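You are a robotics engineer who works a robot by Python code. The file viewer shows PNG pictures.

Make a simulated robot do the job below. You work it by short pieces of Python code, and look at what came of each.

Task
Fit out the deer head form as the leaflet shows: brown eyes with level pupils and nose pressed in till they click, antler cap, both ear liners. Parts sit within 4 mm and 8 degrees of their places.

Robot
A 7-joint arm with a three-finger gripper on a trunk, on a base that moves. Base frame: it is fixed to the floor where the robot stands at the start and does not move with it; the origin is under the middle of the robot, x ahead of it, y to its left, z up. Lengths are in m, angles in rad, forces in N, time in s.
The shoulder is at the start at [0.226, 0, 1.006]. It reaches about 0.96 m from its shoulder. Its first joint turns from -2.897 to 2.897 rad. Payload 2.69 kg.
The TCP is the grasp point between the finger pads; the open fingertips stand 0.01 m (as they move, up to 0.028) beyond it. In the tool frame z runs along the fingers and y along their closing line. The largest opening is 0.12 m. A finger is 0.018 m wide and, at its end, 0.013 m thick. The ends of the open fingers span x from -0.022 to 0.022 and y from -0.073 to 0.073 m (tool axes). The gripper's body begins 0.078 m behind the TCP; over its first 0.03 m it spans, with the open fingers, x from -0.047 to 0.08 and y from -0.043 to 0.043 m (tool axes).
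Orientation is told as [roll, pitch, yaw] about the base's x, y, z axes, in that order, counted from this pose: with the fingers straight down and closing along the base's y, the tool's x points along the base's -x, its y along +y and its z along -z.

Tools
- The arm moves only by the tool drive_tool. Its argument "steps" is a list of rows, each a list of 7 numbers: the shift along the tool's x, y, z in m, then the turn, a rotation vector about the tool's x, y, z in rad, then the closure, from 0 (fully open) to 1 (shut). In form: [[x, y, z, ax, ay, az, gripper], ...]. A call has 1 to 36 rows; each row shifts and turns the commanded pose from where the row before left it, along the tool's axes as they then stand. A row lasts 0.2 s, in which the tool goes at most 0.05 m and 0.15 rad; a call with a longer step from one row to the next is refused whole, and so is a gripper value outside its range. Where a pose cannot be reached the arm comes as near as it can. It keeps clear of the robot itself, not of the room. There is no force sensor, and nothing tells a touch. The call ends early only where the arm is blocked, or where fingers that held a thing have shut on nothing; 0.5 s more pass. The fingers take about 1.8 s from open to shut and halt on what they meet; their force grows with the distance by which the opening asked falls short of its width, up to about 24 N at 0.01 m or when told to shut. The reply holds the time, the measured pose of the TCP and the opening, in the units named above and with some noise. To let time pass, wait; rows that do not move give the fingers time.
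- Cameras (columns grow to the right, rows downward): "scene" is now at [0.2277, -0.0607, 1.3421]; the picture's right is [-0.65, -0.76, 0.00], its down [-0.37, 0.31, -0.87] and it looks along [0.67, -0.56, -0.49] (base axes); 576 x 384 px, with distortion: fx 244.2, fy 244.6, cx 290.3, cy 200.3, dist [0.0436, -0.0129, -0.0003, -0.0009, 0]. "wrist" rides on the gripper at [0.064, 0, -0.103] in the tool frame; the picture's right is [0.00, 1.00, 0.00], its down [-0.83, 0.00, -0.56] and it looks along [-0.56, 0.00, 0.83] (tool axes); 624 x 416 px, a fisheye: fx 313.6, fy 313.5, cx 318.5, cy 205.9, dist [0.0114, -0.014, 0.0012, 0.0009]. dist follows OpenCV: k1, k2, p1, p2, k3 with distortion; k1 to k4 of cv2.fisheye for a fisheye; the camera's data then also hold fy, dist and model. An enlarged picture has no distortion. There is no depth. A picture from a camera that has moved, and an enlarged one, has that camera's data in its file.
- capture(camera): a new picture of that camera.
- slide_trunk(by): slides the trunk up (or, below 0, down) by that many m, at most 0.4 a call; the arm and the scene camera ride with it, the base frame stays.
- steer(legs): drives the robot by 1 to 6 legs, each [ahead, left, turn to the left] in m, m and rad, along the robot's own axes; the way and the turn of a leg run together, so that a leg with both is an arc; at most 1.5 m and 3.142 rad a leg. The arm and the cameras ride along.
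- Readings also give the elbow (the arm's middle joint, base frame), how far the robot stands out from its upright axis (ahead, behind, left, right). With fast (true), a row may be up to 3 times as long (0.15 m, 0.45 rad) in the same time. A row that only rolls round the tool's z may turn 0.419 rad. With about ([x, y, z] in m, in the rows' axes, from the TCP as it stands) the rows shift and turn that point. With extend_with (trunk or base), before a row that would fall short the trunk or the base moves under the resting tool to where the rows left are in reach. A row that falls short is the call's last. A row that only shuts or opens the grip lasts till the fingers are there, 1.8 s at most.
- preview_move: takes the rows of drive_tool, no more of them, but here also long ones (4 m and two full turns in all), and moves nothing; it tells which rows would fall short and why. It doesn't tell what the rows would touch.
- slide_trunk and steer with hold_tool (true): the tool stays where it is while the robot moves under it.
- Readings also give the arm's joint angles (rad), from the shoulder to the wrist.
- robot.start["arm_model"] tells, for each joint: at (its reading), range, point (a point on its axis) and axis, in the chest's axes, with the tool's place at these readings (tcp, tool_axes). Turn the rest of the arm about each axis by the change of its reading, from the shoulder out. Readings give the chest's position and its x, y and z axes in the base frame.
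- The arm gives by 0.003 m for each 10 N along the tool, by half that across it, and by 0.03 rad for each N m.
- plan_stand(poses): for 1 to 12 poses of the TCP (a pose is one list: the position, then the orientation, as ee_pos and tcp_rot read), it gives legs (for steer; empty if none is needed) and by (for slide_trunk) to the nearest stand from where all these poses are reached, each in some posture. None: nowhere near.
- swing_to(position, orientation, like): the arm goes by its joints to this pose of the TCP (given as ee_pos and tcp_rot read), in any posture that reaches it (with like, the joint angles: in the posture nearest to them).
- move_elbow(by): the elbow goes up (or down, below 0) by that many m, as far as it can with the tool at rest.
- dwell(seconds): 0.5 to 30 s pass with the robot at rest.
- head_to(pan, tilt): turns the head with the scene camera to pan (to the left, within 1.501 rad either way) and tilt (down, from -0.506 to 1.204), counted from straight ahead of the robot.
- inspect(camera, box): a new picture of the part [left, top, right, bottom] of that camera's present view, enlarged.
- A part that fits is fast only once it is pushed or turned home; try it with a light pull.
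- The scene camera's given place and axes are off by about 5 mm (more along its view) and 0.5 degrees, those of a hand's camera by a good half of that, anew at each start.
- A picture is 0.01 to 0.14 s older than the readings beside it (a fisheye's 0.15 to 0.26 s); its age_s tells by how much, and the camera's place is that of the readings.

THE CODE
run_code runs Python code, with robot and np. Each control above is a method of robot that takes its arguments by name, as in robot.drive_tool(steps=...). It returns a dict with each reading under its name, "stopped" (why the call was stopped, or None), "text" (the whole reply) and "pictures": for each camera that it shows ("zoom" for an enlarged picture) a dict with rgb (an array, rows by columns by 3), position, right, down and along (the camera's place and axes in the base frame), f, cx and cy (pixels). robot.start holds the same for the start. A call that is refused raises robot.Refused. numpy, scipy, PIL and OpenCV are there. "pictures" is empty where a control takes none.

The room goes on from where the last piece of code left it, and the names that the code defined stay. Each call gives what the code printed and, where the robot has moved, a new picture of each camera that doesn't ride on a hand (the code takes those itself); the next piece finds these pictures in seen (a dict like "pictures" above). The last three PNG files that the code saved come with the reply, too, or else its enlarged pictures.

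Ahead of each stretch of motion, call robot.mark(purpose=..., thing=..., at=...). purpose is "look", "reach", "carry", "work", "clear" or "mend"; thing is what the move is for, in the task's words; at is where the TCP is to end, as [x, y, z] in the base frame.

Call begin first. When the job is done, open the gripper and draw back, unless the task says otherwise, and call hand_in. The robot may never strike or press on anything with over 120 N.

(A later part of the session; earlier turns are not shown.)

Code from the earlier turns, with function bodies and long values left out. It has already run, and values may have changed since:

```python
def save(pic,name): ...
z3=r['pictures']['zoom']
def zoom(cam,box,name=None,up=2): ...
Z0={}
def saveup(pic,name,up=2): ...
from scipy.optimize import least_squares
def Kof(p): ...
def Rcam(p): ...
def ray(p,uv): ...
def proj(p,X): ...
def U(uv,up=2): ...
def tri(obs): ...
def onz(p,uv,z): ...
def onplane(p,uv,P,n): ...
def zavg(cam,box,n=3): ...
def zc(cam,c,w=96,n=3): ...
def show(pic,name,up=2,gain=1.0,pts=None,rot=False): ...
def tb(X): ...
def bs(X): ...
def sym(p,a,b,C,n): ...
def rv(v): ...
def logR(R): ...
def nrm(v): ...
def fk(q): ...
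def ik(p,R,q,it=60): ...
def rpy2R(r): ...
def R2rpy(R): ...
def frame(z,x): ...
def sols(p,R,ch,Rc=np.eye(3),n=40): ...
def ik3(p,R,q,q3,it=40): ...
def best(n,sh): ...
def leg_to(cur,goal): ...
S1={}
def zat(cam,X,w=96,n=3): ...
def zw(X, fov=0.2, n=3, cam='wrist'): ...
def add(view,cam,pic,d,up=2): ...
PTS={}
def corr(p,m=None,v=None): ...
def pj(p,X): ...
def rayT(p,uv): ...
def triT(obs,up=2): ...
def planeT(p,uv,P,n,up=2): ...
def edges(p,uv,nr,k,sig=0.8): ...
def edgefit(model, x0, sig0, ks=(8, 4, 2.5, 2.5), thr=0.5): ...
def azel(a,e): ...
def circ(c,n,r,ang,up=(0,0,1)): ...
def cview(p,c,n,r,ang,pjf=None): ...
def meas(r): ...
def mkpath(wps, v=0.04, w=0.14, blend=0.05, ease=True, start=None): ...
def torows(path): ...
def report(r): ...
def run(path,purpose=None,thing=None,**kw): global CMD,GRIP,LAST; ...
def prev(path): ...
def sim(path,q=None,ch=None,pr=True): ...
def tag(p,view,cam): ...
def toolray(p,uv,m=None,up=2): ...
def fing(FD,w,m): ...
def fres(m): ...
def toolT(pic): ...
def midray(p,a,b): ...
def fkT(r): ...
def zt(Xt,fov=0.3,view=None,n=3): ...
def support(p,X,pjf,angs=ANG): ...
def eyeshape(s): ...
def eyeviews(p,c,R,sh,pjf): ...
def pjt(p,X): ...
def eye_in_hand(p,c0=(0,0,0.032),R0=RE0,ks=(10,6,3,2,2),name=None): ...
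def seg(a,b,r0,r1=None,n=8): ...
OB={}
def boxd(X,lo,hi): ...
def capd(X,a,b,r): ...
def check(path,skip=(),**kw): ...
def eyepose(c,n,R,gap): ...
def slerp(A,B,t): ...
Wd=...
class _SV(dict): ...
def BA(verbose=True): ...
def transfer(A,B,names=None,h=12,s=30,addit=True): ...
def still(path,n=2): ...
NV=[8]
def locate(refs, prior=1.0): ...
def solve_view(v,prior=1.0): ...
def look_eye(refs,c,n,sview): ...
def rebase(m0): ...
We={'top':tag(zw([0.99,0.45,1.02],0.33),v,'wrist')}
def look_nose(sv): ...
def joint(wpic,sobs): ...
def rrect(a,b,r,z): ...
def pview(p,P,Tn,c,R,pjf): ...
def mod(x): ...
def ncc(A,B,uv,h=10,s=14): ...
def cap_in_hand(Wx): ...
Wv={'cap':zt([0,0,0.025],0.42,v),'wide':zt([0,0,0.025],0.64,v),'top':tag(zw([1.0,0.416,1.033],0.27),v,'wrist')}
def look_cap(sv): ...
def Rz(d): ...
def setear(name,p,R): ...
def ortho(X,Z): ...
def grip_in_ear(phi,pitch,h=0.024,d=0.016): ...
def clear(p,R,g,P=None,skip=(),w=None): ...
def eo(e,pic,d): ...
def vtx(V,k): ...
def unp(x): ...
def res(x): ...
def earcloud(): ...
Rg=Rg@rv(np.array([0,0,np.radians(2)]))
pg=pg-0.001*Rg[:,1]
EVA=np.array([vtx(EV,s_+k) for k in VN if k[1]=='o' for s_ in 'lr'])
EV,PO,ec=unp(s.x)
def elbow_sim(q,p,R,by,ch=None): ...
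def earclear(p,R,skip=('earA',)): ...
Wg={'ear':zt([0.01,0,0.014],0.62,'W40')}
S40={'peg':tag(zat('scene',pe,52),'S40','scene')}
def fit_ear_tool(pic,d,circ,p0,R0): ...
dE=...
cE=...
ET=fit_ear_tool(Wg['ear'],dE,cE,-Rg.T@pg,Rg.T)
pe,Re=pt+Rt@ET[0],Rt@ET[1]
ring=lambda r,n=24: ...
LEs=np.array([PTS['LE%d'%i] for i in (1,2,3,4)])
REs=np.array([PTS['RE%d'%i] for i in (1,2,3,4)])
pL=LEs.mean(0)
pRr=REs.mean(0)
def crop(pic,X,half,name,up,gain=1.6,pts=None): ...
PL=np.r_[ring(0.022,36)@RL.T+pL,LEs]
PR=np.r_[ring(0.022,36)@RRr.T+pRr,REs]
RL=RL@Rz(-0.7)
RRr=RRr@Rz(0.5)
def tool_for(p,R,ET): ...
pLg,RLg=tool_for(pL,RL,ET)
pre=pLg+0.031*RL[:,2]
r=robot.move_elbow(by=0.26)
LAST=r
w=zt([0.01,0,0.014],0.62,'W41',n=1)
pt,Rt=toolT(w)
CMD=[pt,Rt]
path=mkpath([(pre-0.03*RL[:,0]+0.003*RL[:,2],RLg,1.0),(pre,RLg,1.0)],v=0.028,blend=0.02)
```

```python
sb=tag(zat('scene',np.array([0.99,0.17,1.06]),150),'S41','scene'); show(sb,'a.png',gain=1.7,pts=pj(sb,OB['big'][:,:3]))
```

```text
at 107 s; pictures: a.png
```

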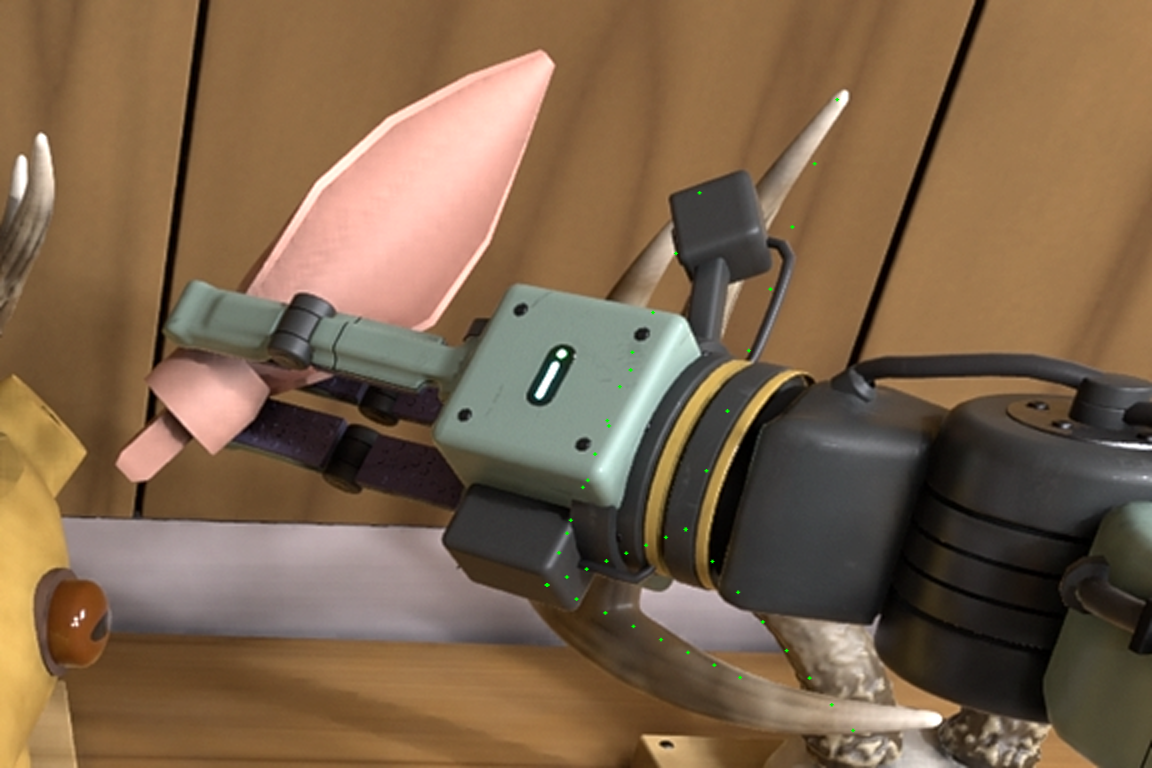

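```python
def allpics():
    out={}
    for n,v in list(globals().items()):
        if isinstance(v,dict):
            if 'rgb' in v and 'position' in v: out.setdefault(id(v),(n,v))
            else:
                for k,x in list(v.items()):
                    if isinstance(x,dict) and 'rgb' in x and 'position' in x and n!='CP': out.setdefault(id(x),('%s[%r]'%(n,k),x))
    return list(out.values())
Xb=np.array([0.99,0.16,1.05])
for n,p in allpics():
    try:
        uv=proj(p,bs(Xb))[0]; H,W=p['rgb'].shape[:2]; c=tb(p['position'])
        if 0<uv[0]<W and 0<uv[1]<H and (bs(Xb)-p['position'])@np.array(p['along'])>0: print(n,p.get('view'),c.round(2),uv.round(),'mm/px',round(np.linalg.norm(c-Xb)/p['f']*1e3,2))
    except Exception as e: pass
```

```text
seen['scene'] None [0.31 0.44 1.33] [399. 147.] mm/px 3.21
z3 None [0.18 0.16 1.34] [424.  54.] mm/px 1.19
Z0['full'] S0 [0.18 0.16 1.34] [356. 163.] mm/px 3.54
S1['full'] S1 [0.26 0.46 1.33] [403. 139.] mm/px 3.42
W1 W1 [0.47 0.78 1.1 ] [ 18. 403.] mm/px 2.58
sb S41 [0.31 0.44 1.33] [301. 205.] mm/px 0.83
at 107 s; pictures: none, as the robot has not moved
```

```python
qa=crop(Z0['full'],Xb+[0,-0.03,0],50,'a.png',10,pts=OB['big'][:,:3]); qb=crop(S1['full'],Xb+[0,-0.03,0],50,'b.png',10,pts=OB['big'][:,:3])
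tag(z3,'S0','scene'); show(z3,'c.png',gain=1.6,pts=pj(z3,OB['big'][:,:3]))
```

```text
at 107 s; pictures: a.png, b.png, c.png
```

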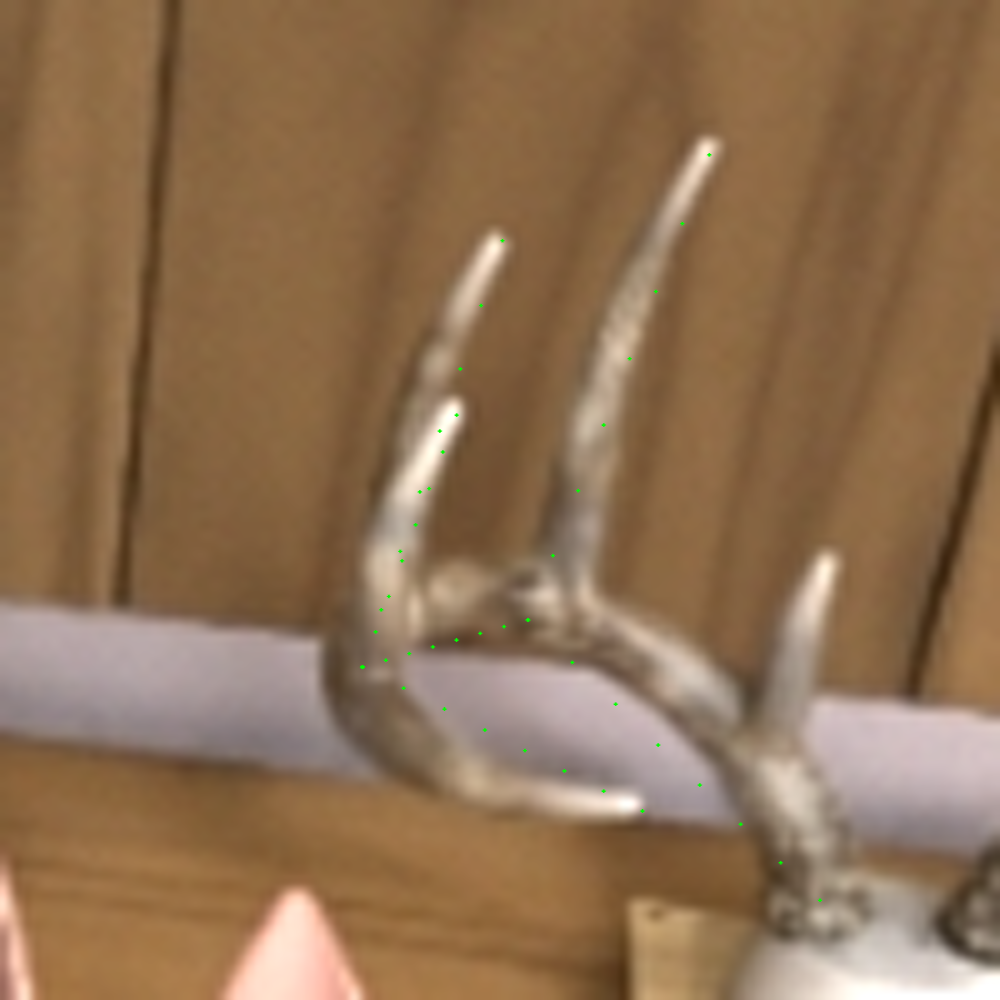

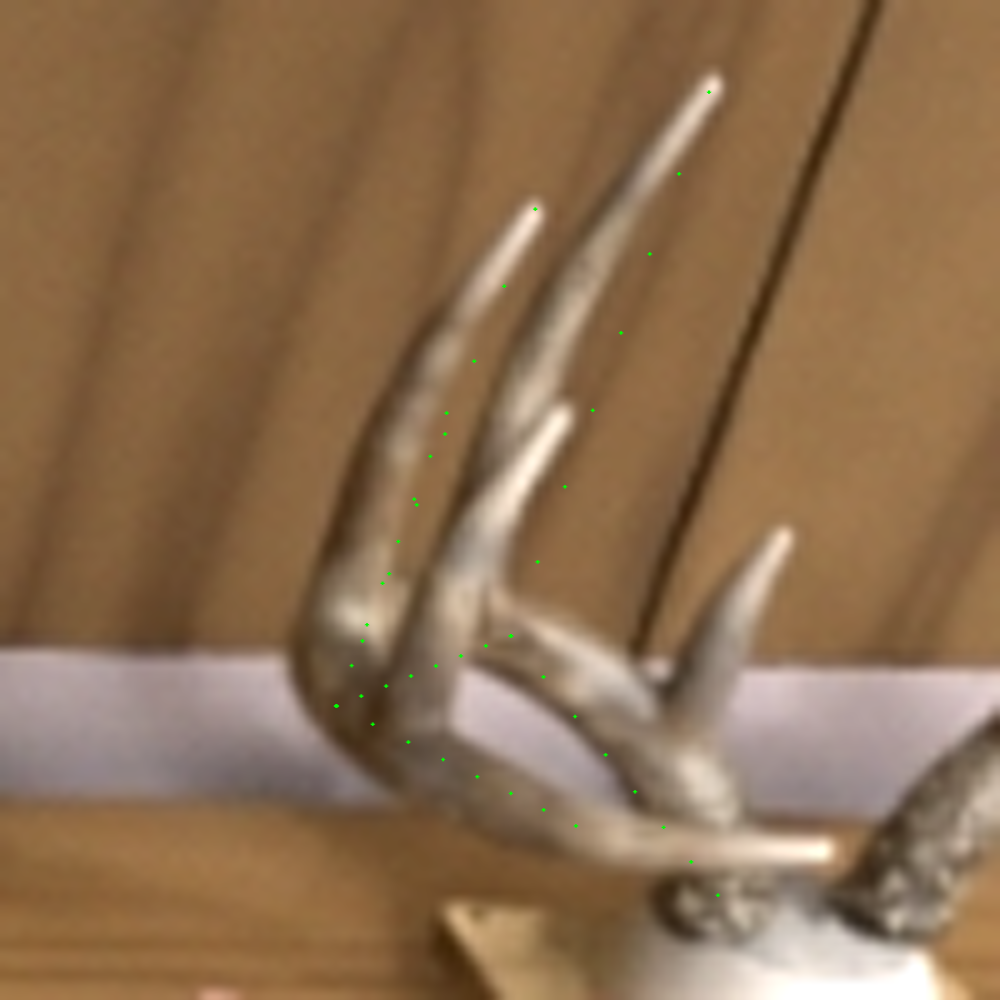

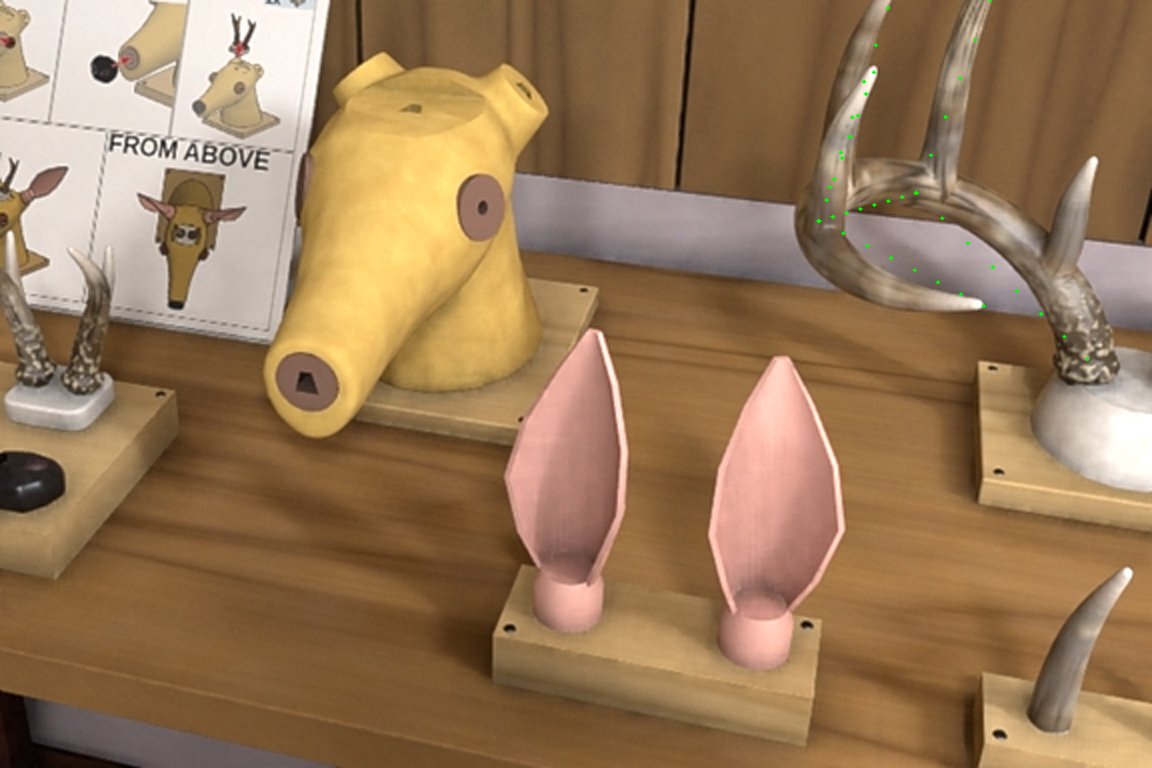

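```python
cor={'t3':((455,405),(565,410)),'t3m':((392,560),(455,580)),'t3b':((372,690),(420,745)),'bt':((640,803),(830,851)),'bm':((470,785),(600,835)),'t2':((498,238),(537,207)),'t2m':((420,410),(405,420)),'t2b':((385,610),(345,615)),'t1':((710,145),(712,85)),'t1m':((608,380),(540,370)),'t1b':((565,600),(470,610))}
BG={}
for k,(a,b) in cor.items():
    BG[k],e=triT([(qa,a),(qb,b)],up=10); print(k,BG[k].round(3),np.round(e,4))
print(pj(sb,BG['bt'])*2)
def seg(a,b,r0,r1,n=10): return np.array([np.r_[a+(b-a)*t,r0+(r1-r0)*t] for t in np.linspace(0,1,n)])
OB['big']=np.r_[seg(BG['t3'],BG['t3m'],.004,.011),seg(BG['t3m'],BG['t3b'],.011,.014),seg(BG['t3b'],BG['bm'],.015,.01),seg(BG['bm'],BG['bt'],.01,.004),seg(BG['t3b'],BG['t2b'],.016,.016),seg(BG['t2'],BG['t2m'],.004,.011),seg(BG['t2m'],BG['t2b'],.011,.014),seg(BG['t2b'],BG['t1b'],.016,.016),seg(BG['t1'],BG['t1m'],.004,.011),seg(BG['t1m'],BG['t1b'],.011,.014)]
check([(CMD[0],CMD[1],1.0)]+path+[(pLg,RLg,1.0)],skip=('earA','head'))
```

```text
t3 [0.93  0.151 1.101] [0. 0.]
t3m [0.936 0.163 1.048] [0.0015 0.0015]
t3b [0.926 0.163 1.004] [0.0009 0.0009]
bt [0.855 0.083 1.011] [0.0005 0.0005]
bm [0.877 0.13  1.   ] [0.0008 0.0008]
t2 [0.997 0.145 1.135] [0. 0.]
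t2m [1.005 0.161 1.072] [0.0014 0.0014]
t2b [1.002 0.163 1.005] [0.0036 0.0036]
t1 [1.052 0.082 1.155] [0.0006 0.0006]
t1m [1.064 0.1   1.069] [0.0022 0.0022]
t1b [1.057 0.101 0.989] [0.0012 0.0012]
[[935.1169 714.635 ]]
[0.929 0.295 1.097]  [ 1.34  1.99 -1.73  1.53  0.44  0.66 -0.92] el [0.4  0.12 1.15] [('big', 0.045, 'body'), ('ant', 0.056, 'fing')]
[0.942 0.297 1.094]  [ 1.3   1.98 -1.74  1.48  0.44  0.66 -0.92] el [0.42 0.12 1.15] [('big', 0.037, 'body'), ('ant', 0.05, 'fing')]
[0.968 0.3   1.089]  [ 1.22  1.96 -1.78  1.39  0.42  0.67 -0.92] el [0.44 0.13 1.14] [('big', 0.021, 'body'), ('ant', 0.037, 'fing')]
[0.994 0.304 1.083]  [ 1.14  1.94 -1.81  1.3   0.41  0.68 -0.91] el [0.47 0.14 1.13] [('big', 0.013, 'body'), ('ant', 0.036, 'fing')]
[1.02  0.308 1.078]  [ 1.05  1.92 -1.84  1.19  0.39  0.71 -0.9 ] el [0.49 0.15 1.12] [('big', 0.003, 'wr'), ('ant', 0.047, 'fing')]
[1.029 0.309 1.077]  [ 1.02  1.91 -1.85  1.14  0.39  0.72 -0.89] el [0.5  0.16 1.12] [('big', -0.002, 'wr'), ('ant', 0.052, 'knuck')]
[1.025 0.33  1.054]  [ 1.04  1.88 -1.83  1.24  0.4   0.64 -0.94] el [0.5  0.15 1.11] [('big', 0.011, 'wr'), ('ant', 0.033, 'knuck')]
at 107 s; pictures: none, as the robot has not moved
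```

```python
q=np.array(LAST['joint angles']); P=sim([(CMD[0],CMD[1],1.0)],pr=False)[0][2]; print(P.round(4))
def wristgeo(p,R,P):
    c=p-0.235*R[:,2]; f=nrm(P[5]-P[4]); a=nrm(np.cross(f,R[:,2])); return c,f,a
c,f,a=wristgeo(CMD[0],CMD[1],P); print(c,f,a)
def circ(c,a,r,n=24):
    M=ortho([1,0.3,0.2],a); return ring(r,n)@M.T+c
sw=tag(zat('scene',c+[0.03,0.03,0],130),'S41','scene')
show(sw,'a.png',gain=2.3,pts=pj(sw,np.r_[circ(c+0.04*a,a,0.04),circ(c-0.04*a,a,0.04),circ(CMD[0]-0.16*CMD[1][:,2],CMD[1][:,2],0.04),np.array([[x,y,z] for x in(-.028,.028) for y in(-.043,.043) for z in(-.078,-.127)])@CMD[1].T+CMD[0]]))
```

```text
[[0.2928 0.4316 1.1087]
 [0.2928 0.4316 1.0087]
 [0.3154 0.3354 1.0522]
 [0.4025 0.1165 1.1485]
 [0.5217 0.0991 1.1485]
 [0.7627 0.1293 1.1176]
 [0.812  0.1785 1.1114]]
[0.7629 0.1296 1.1175] [ 0.9843  0.1233 -0.1263] [ 0.1278 -0.0039  0.9918]
at 107 s; pictures: a.png
```

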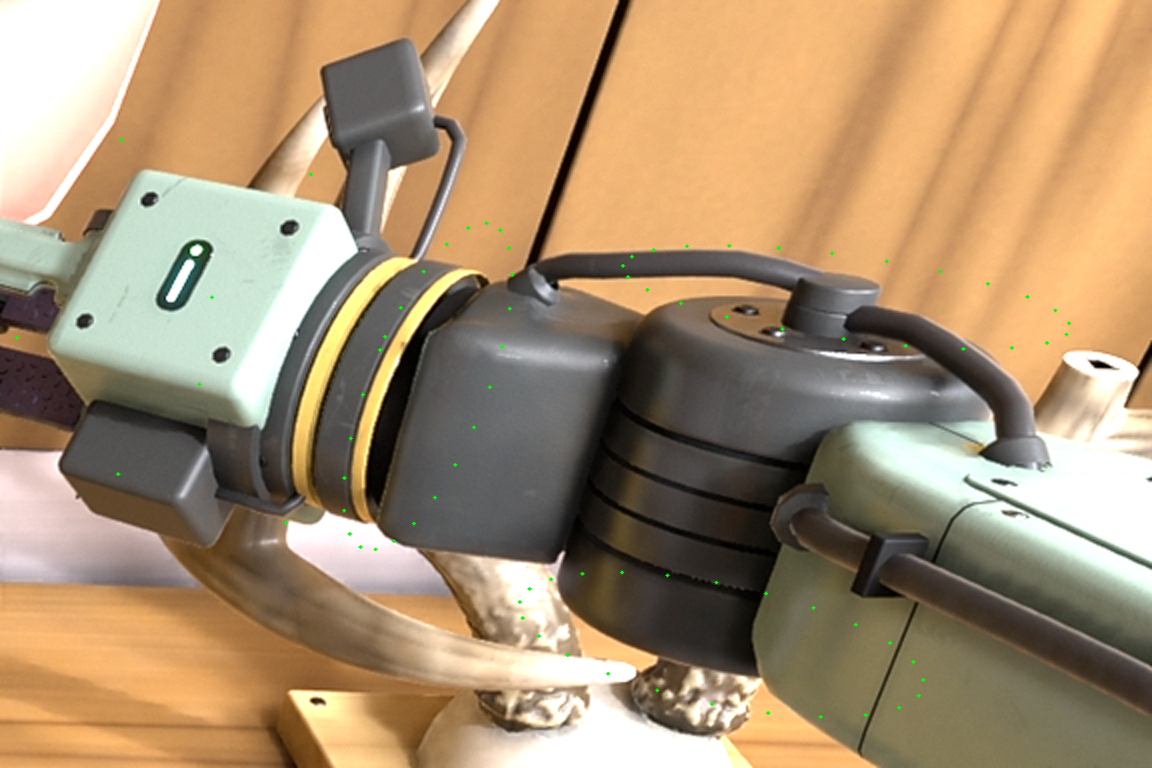

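```python
def clear(p,R,g,P=None,skip=(),w=None):
    w=(max(0.12*(1-g),0.038) if w is None else w)/2; out={}
    a=R[:,0] if P is None else nrm(np.cross(P[5]-P[4],R[:,2])); Rw=ortho(a,R[:,2])
    for k,O in OB.items():
        if k in skip: continue
        X=O[:,:3]; T=(X-p)@R
        D={'fing':np.minimum(boxd(T,[-.022,w,-.015],[.022,w+.015,.028]),boxd(T,[-.011,-w-.015,-.015],[.011,-w,.028])),
           'knuck':np.minimum(boxd(T,[-.022,w+.005,-.045],[.022,w+.022,-.006]),boxd(T,[-.011,-w-.022,-.045],[.011,-w-.005,-.006])),
           'prox':np.minimum(boxd(T,[-.022,.015,-.08],[.022,.043,-.03]),boxd(T,[-.011,-.043,-.08],[.011,-.015,-.03])),'body':boxd(T,[-.028,-.043,-.127],[.028,.043,-.078]),'box':boxd(T,[-.049,-.02,-.135],[-.028,.02,-.08]),
           'cam':boxd(T,[.03,-.016,-.14],[.085,.016,-.088]),'wr':capd(T,np.array([0,0,-.13]),np.array([0,0,-.165]),.034),'link':boxd((X-p)@Rw,[-.031,-.029,-.215],[.031,.029,-.165]),'j6':np.linalg.norm(T-[0,0,-.235],axis=1)-.046}
        if P is not None: D['fore']=np.minimum(capd(X,P[3],P[4],.042),capd(X,P[4],P[5],.042)); D['elb']=np.linalg.norm(X-P[3],axis=1)-.075
        n=min(D,key=lambda n:(D[n]-O[:,3]).min()); out[k]=(round(float((D[n]-O[:,3]).min()),3),n)
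    return out
BG['t3u'],e=triT([(qa,(417,480)),(qb,(502,493))],up=10); print(BG['t3u'],e)
OB['big']=np.r_[OB['big'],seg(BG['t3'],BG['t3u'],.004,.008),seg(BG['t3u'],BG['t3m'],.008,.011)]
PEG=0.026
def ins_pose(pS,RS,ET,h,tilt=0,ax=None,off=(0,0)):
    # base h above the socket, tilted about the part of the peg that is at the socket's mouth
    R=RS if tilt==0 else rv(np.radians(tilt)*ax)@RS
    k=min(max(h,0),PEG); k=PEG if h>=PEG else (k+min(PEG,max(k,0.0215)))/2
    piv=pS+RS@np.array([off[0],off[1],h-k]); return tool_for(piv+k*R[:,2],R,ET)
best=[]
for ang in range(0,360,30):
    ax=RL@np.array([np.cos(np.radians(ang)),np.sin(np.radians(ang)),0]); p,R=ins_pose(pL,RL,ET,0.030,4,ax)
    P=sim([(p,R,1)],pr=False)[0][2]; c=clear(p,R,1,P); print(ang,c['big'],c['earB'])
```

```text
[0.9337 0.1585 1.0753] [0.0007, 0.0007]
0 (-0.001, 'wr') (0.046, 'fore')
30 (-0.005, 'wr') (0.053, 'fore')
60 (-0.008, 'link') (0.06, 'fore')
90 (-0.009, 'link') (0.067, 'fore')
120 (-0.006, 'link') (0.072, 'fore')
150 (-0.001, 'link') (0.073, 'fore')
180 (0.005, 'link') (0.07, 'fore')
210 (0.011, 'link') (0.063, 'fore')
240 (0.013, 'wr') (0.054, 'fore')
270 (0.012, 'wr') (0.047, 'fore')
300 (0.009, 'wr') (0.042, 'fore')
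330 (0.004, 'wr') (0.042, 'fore')
at 107 s; pictures: none, as the robot has not moved
```

```python
axL=RL@np.array([np.cos(np.radians(243)),np.sin(np.radians(243)),0])
pre,Rpre=ins_pose(pL,RL,ET,0.030,5,axL)
path=mkpath([(pre-0.045*RL[:,0]+0.002*RL[:,2],Rpre,1.0),(pre,Rpre,1.0)],v=0.025,blend=0.02)
sched=lambda h:float(np.interp(h,[0,0.006,0.012,0.017,0.022,0.030],[0,0.6,1.5,2.4,3.5,5]))
ins=[ins_pose(pL,RL,ET,h,sched(h),axL)+(1.0,) for h in (0.026,0.022,0.017,0.012,0.006,0,-0.004)]
check(path+ins,skip=('earA','head'))
for p,R,g in path: print((RL.T@(p+R@(ET[0]-PEG*ET[1][:,2])-pL)*1e3).round(1))
prev(path+ins)
```

```text
[0.939 0.297 1.094]  [ 1.32  1.97 -1.73  1.51  0.44  0.64 -0.94] el [0.41 0.12 1.14] [('big', 0.041, 'body'), ('ant', 0.05, 'fing')]
[0.96  0.302 1.089]  [ 1.27  1.95 -1.74  1.47  0.43  0.6  -0.97] el [0.43 0.12 1.14] [('big', 0.032, 'body'), ('ant', 0.037, 'fing')]
[0.98  0.306 1.084]  [ 1.21  1.93 -1.75  1.42  0.41  0.57 -1.  ] el [0.45 0.13 1.13] [('big', 0.024, 'body'), ('ant', 0.029, 'fing')]
[1.002 0.309 1.081]  [ 1.15  1.92 -1.77  1.34  0.4   0.58 -1.  ] el [0.47 0.14 1.12] [('big', 0.023, 'body'), ('ant', 0.034, 'fing')]
[1.017 0.311 1.079]  [ 1.1   1.91 -1.79  1.28  0.4   0.59 -0.99] el [0.48 0.14 1.12] [('big', 0.02, 'wr'), ('ant', 0.042, 'fing')]
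[1.024 0.312 1.077]  [ 1.07  1.9  -1.8   1.25  0.39  0.6  -0.98] el [0.49 0.15 1.12] [('big', 0.016, 'wr'), ('ant', 0.044, 'knuck')]
[1.024 0.314 1.074]  [ 1.07  1.9  -1.81  1.25  0.39  0.61 -0.98] el [0.49 0.15 1.12] [('big', 0.016, 'wr'), ('ant', 0.043, 'knuck')]
[1.025 0.316 1.071]  [ 1.06  1.9  -1.81  1.24  0.39  0.62 -0.97] el [0.49 0.15 1.12] [('big', 0.015, 'wr'), ('ant', 0.041, 'knuck')]
[1.025 0.319 1.067]  [ 1.05  1.9  -1.82  1.23  0.4   0.63 -0.96] el [0.49 0.15 1.12] [('big', 0.015, 'wr'), ('ant', 0.039, 'knuck')]
[1.025 0.322 1.063]  [ 1.05  1.89 -1.82  1.23  0.4   0.64 -0.95] el [0.49 0.15 1.11] [('big', 0.016, 'wr'), ('ant', 0.037, 'knuck')]
[1.025 0.326 1.059]  [ 1.04  1.89 -1.83  1.23  0.4   0.64 -0.94] el [0.5  0.15 1.11] [('big', 0.016, 'link'), ('ant', 0.034, 'knuck')]
[1.025 0.33  1.054]  [ 1.04  1.88 -1.83  1.24  0.4   0.64 -0.94] el [0.5  0.15 1.11] [('big', 0.017, 'link'), ('ant', 0.031, 'knuck')]
[1.024 0.333 1.051]  [ 1.04  1.88 -1.83  1.25  0.4   0.63 -0.95] el [0.5  0.15 1.11] [('big', 0.019, 'link'), ('ant', 0.029, 'knuck')]
[-92.    3.   12.7]
[-68.3   1.5   9.2]
[-45.1   0.3   6.5]
[-22.8  -0.    5. ]
[-7.6  0.   4.3]
[-0.  0.  4.]
every row is in reach
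at 107 s; pictures: scene
```

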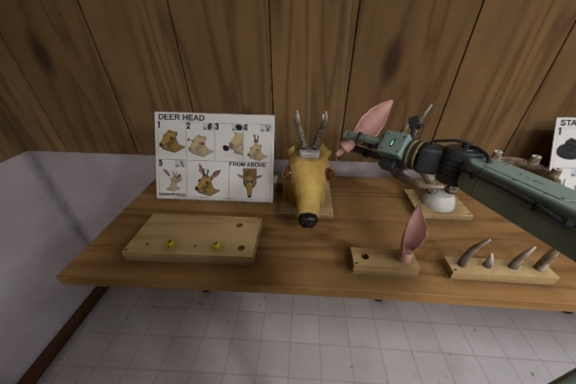

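```python
r=run(still(path),'carry','ear liner')
def look_ear(pS,RS,Hs,ET,nm,fov=0.33):
    w=tag(zw(pS+0.01*RS[:,2],fov),'W'+nm,'wrist'); pt,Rt=toolT(w); pe,Re=pt+Rt@ET[0],Rt@ET[1]
    print('tool err',((pt-CMD[0])*1e3).round(1),np.degrees(logR(Rt@CMD[1].T)).round(2))
    print('base in socket',(RS.T@(pe-pS)*1e3).round(1),'tip',(RS.T@(pe-PEG*Re[:,2]-pS)*1e3).round(1),'deg',np.degrees(logR(RS.T@Re)).round(2))
    show(w,'a.png',gain=1.9,pts=pj(w,np.r_[ring(0.018)@Re.T+pe,ring(0.021)@RS.T+pS,Hs]))
    s=tag(zat('scene',pS+0.012*RS[:,2],40),'S'+nm,'scene')
    pg_=np.array([[-.0063,y,z] for y,z in [(-.007,-.0215),(.007,-.0215)]])
    show(s,'b.png',gain=1.7,pts=pj(s,np.r_[ring(0.018,12)@Re.T+pe,ring(0.021,12)@RS.T+pS,Hs,pg_@Re.T+pe]))
    return w,s,pt,Rt
w,s,pt,Rt=look_ear(pL,RL,LEs,ET,'42')
w2=zt([0.01,0,0.014],0.62,'W42'); show(w2,'c.png',gain=1.6,pts=np.r_[pjt(w2,EVA@ET[1].T+ET[0]),pj(w2,np.array([PTS[k] for k in PTS if k[0]=='h']))])
```

```text
t 108.9 stopped None | tcp [1.0233 0.3099 1.0751] err mm [-0.9 -1.8 -2.3] mrad [ 5.4  7.3 -4. ] grip 0.0399 
  q [1.084, 1.878, -1.756, 1.255, 0.314, 0.586, -0.925] elbow [0.4869 0.1423 1.1112] chest [0.1934 0.4311 1.0062]
tool err [-1.9 -1.7 -2. ] [ 0.09  0.16 -0.11]
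base in socket [-3.8 -1.6 29.4] tip [-1.8 -2.6  3.5] deg [-2.16 -4.41 -0.18]
at 109 s; pictures: scene, a.png, b.png, c.png
```

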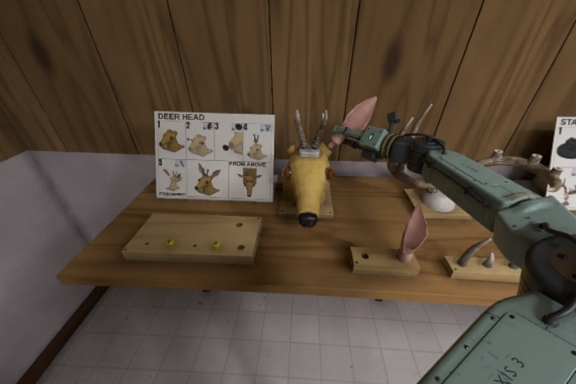

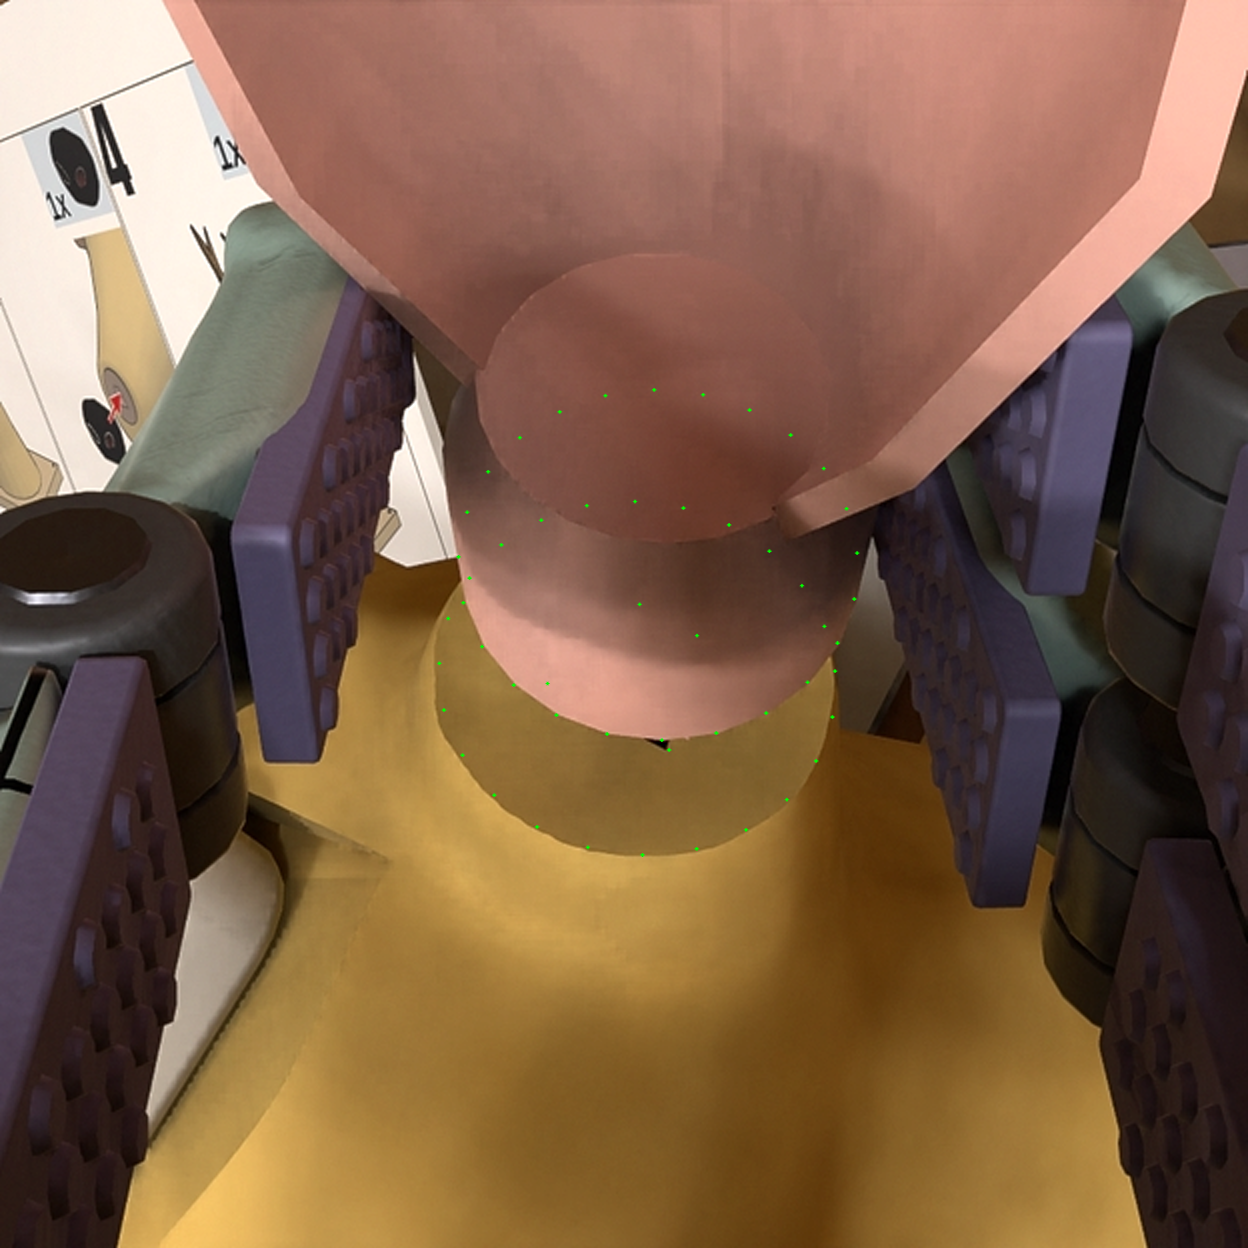

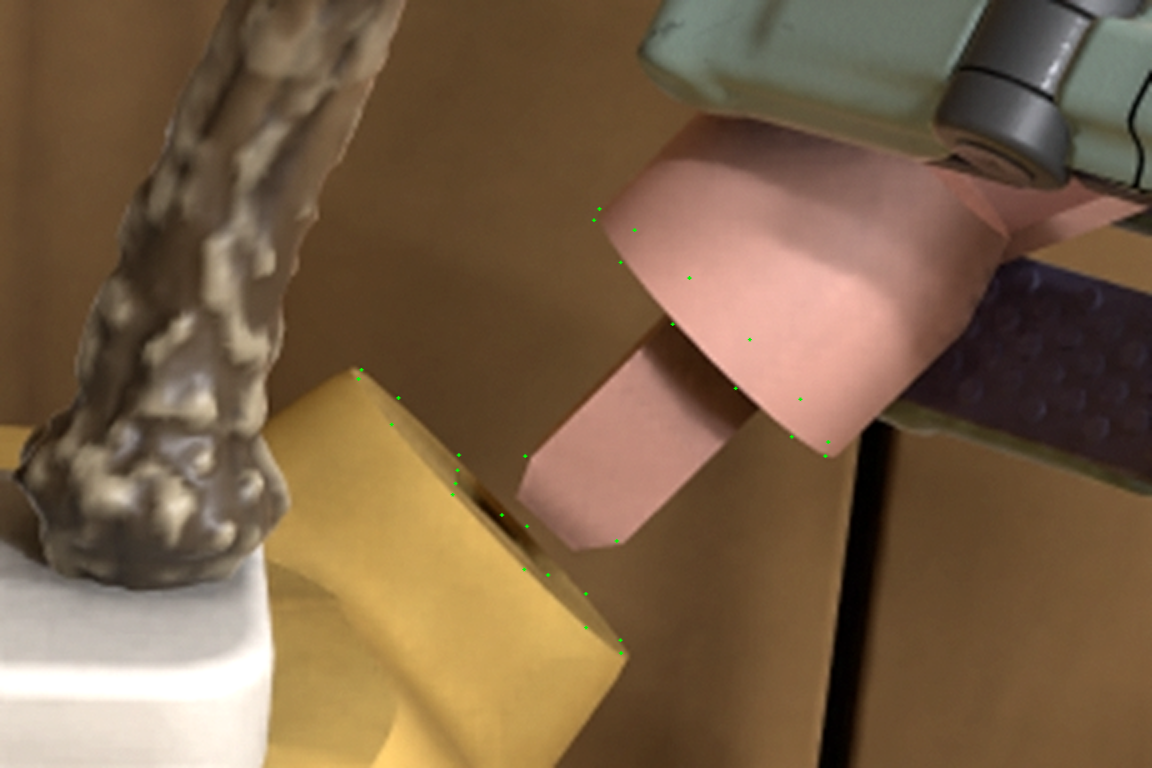

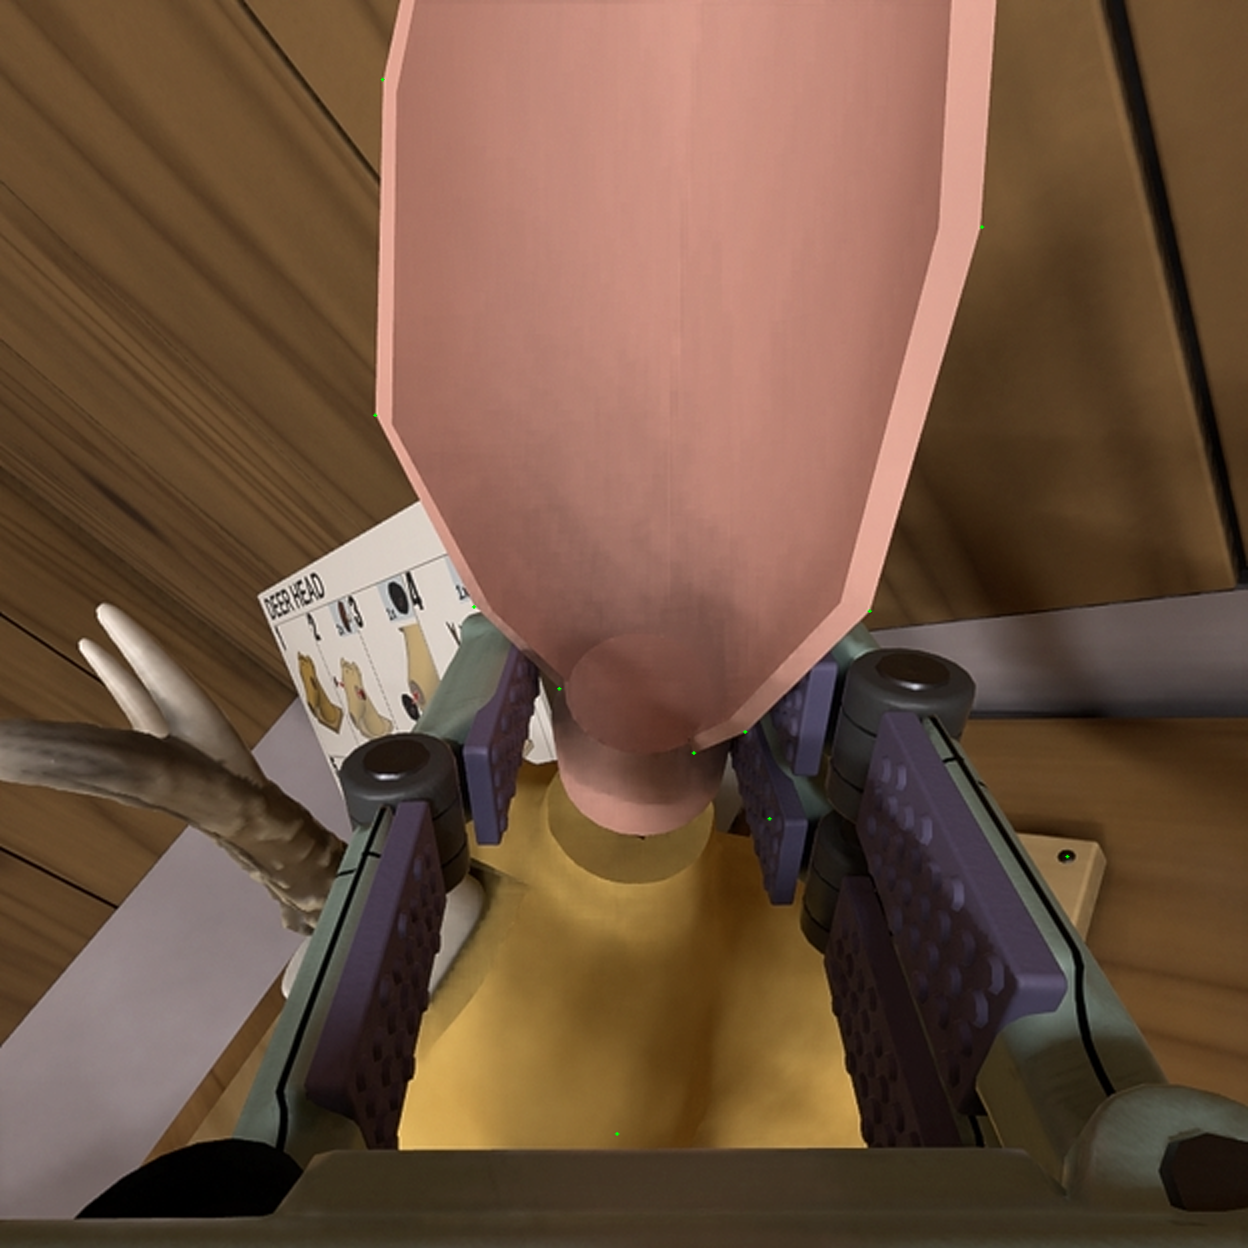

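```python
CMD=[pt,Rt]
p,R=ins_pose(pL,RL,ET,0.0275,sched(0.0275),axL,off=(0,0.0002))
r=run(still([(p,R,1.0)]),'carry','ear liner')
w,s,pt,Rt=look_ear(pL,RL,LEs,ET,'43')
sb0=tag(zat('scene',np.array([0.95,0.14,1.06]),150),'S43','scene'); show(sb0,'c.png',gain=1.7,pts=pj(sb0,np.array(list(BG.values()))))
```

```text
t 109.6 stopped None | tcp [1.0268 0.3128 1.0758] err mm [ 2.5 -0.5  0.2] mrad [ 3.9  2.3 -7. ] grip 0.0399 
  q [1.077, 1.876, -1.756, 1.253, 0.312, 0.581, -0.923] elbow [0.4888 0.1434 1.1102] chest [0.1934 0.431  1.0062]
tool err [ 0.9 -1.   0.6] [ 0.04 -0.08 -0.34]
base in socket [-0.9  0.8 28.8] tip [ 1.1 -0.1  2.8] deg [-1.99 -4.33 -0.19]
at 110 s; pictures: scene, a.png, b.png, c.png
```

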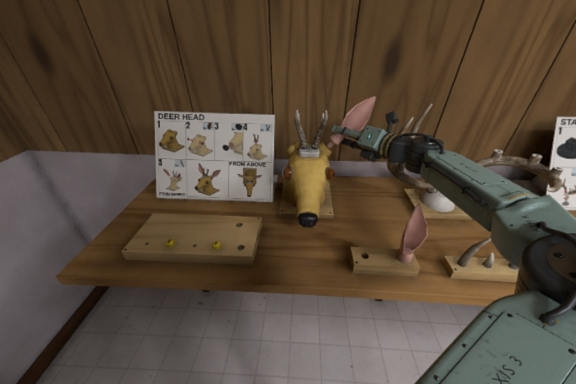

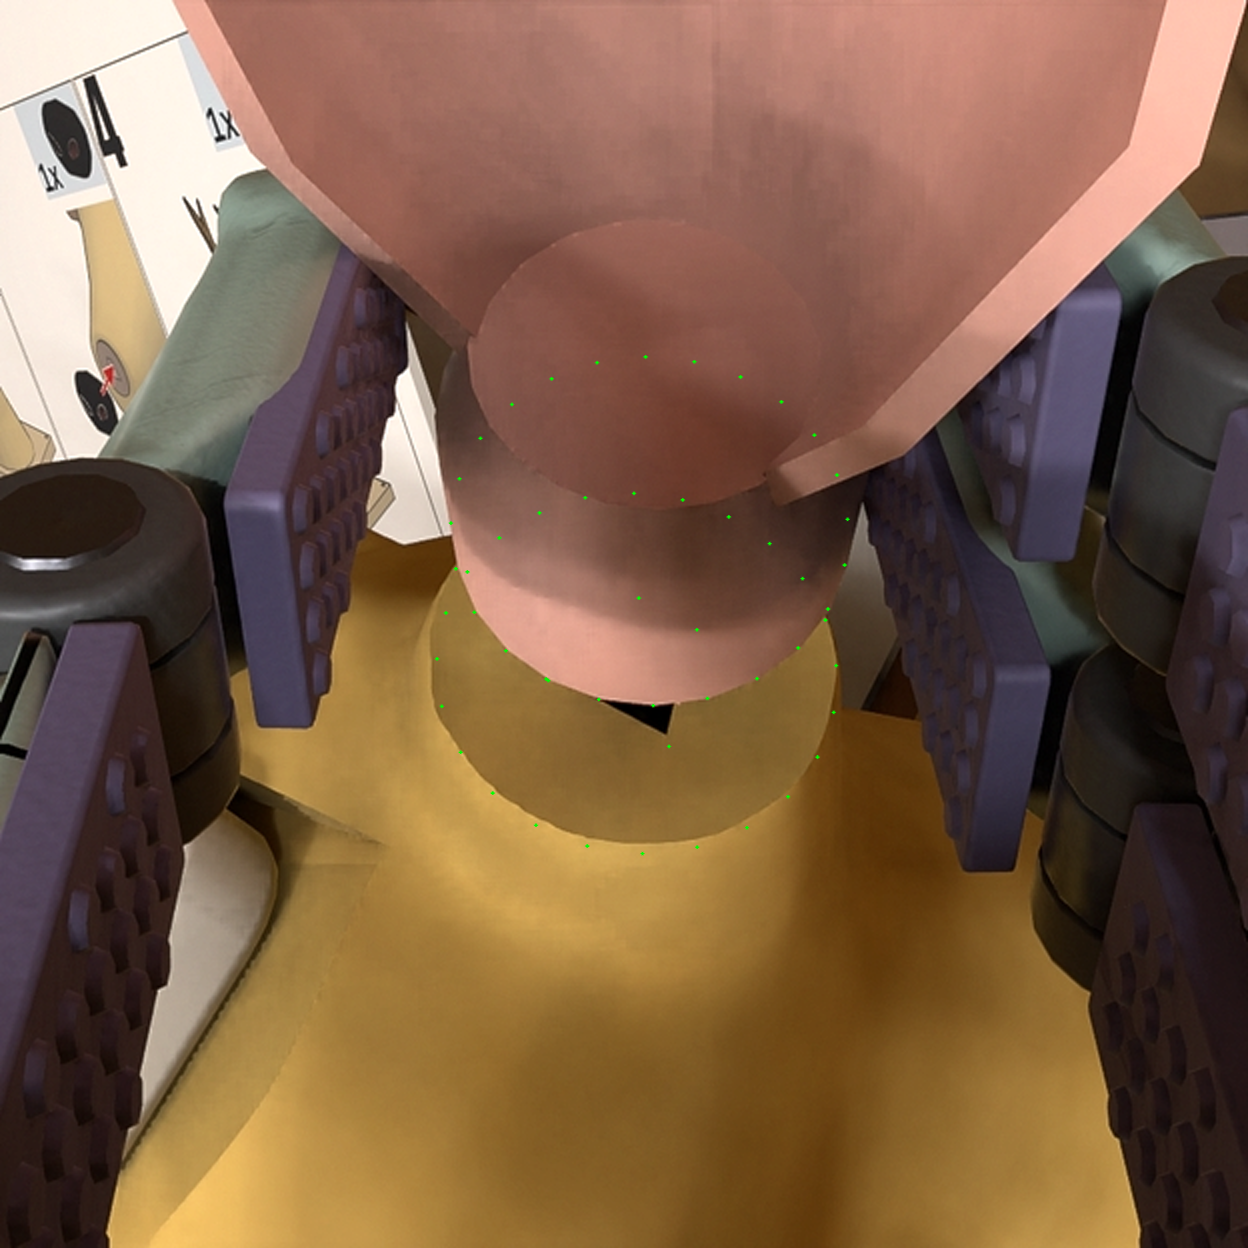

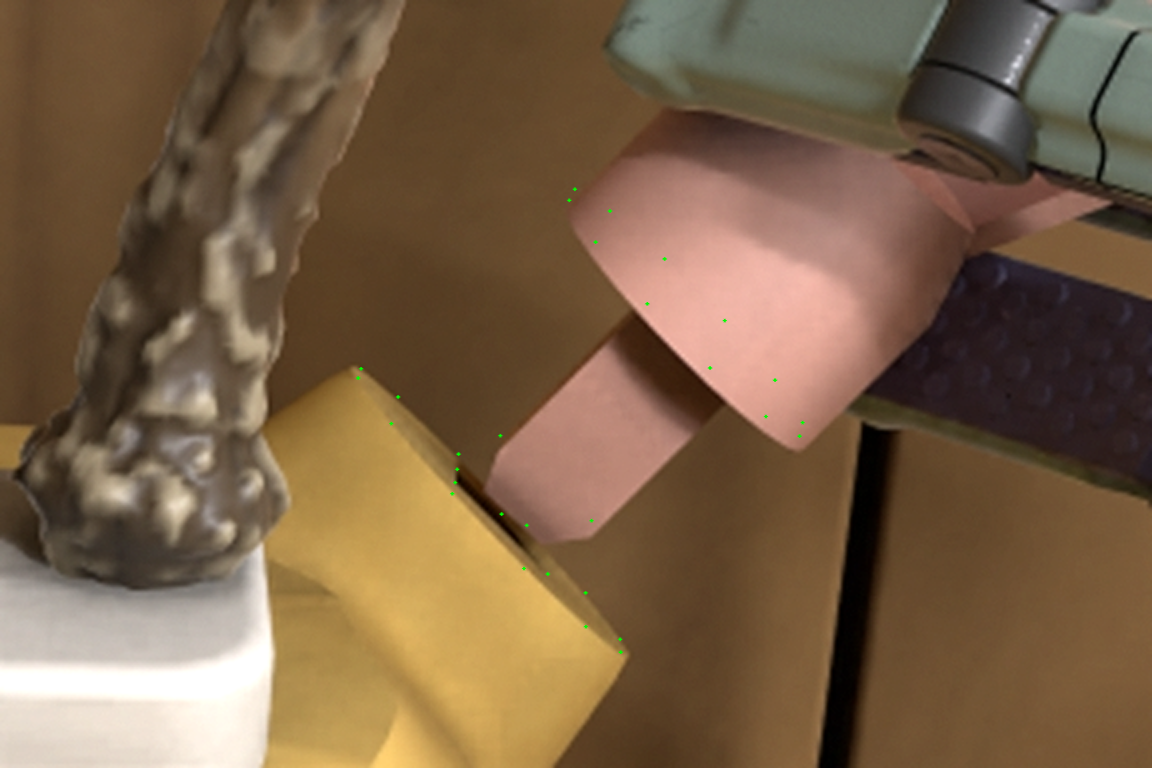

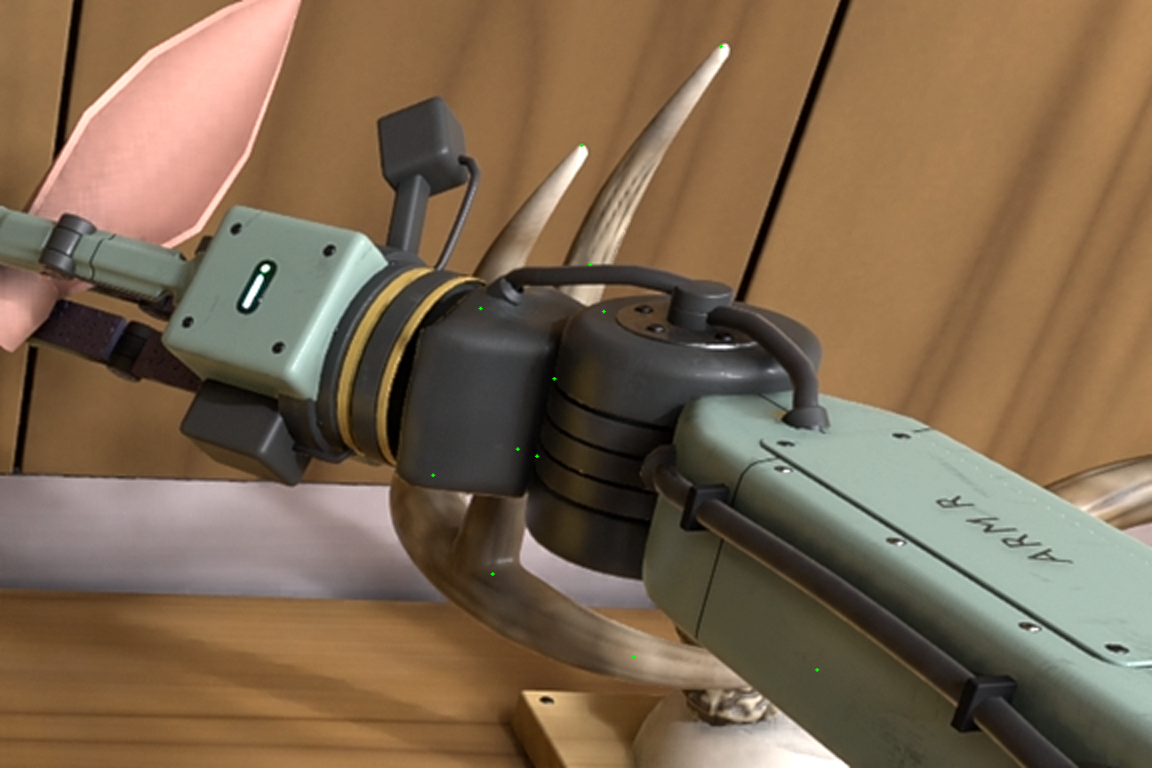

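```python
offL=(-0.0002,0.0011)
path=[ins_pose(pL,RL,ET,h,sched(h),axL,off=offL)+(1.0,) for h in (0.0265,0.0245,0.022,0.0195,0.017,0.0145)]
r=run(still(path),'work','ear liner')
w,s,pt,Rt=look_ear(pL,RL,LEs,ET,'44')
w2=zt([0.01,0,0.014],0.62,'W44'); show(w2,'c.png',gain=1.6,pts=pjt(w2,EVA@ET[1].T+ET[0]))
```

```text
t 111.3 stopped None | tcp [1.0248 0.3227 1.0653] err mm [-0.2  1.1 -0.8] mrad [ 8.2 -1.4 -2.6] grip 0.0399 
  q [1.061, 1.864, -1.766, 1.244, 0.311, 0.607, -0.901] elbow [0.4912 0.1447 1.1058] chest [0.1935 0.4309 1.0062]
tool err [ 1.2  0.3 -0.7] [ 0.26 -0.28 -0.25]
base in socket [ 0.8  1.3 14.1] tip [  1.8   1.  -11.9] deg [-0.63 -2.11  0.05]
at 111 s; pictures: scene, a.png, b.png, c.png
```

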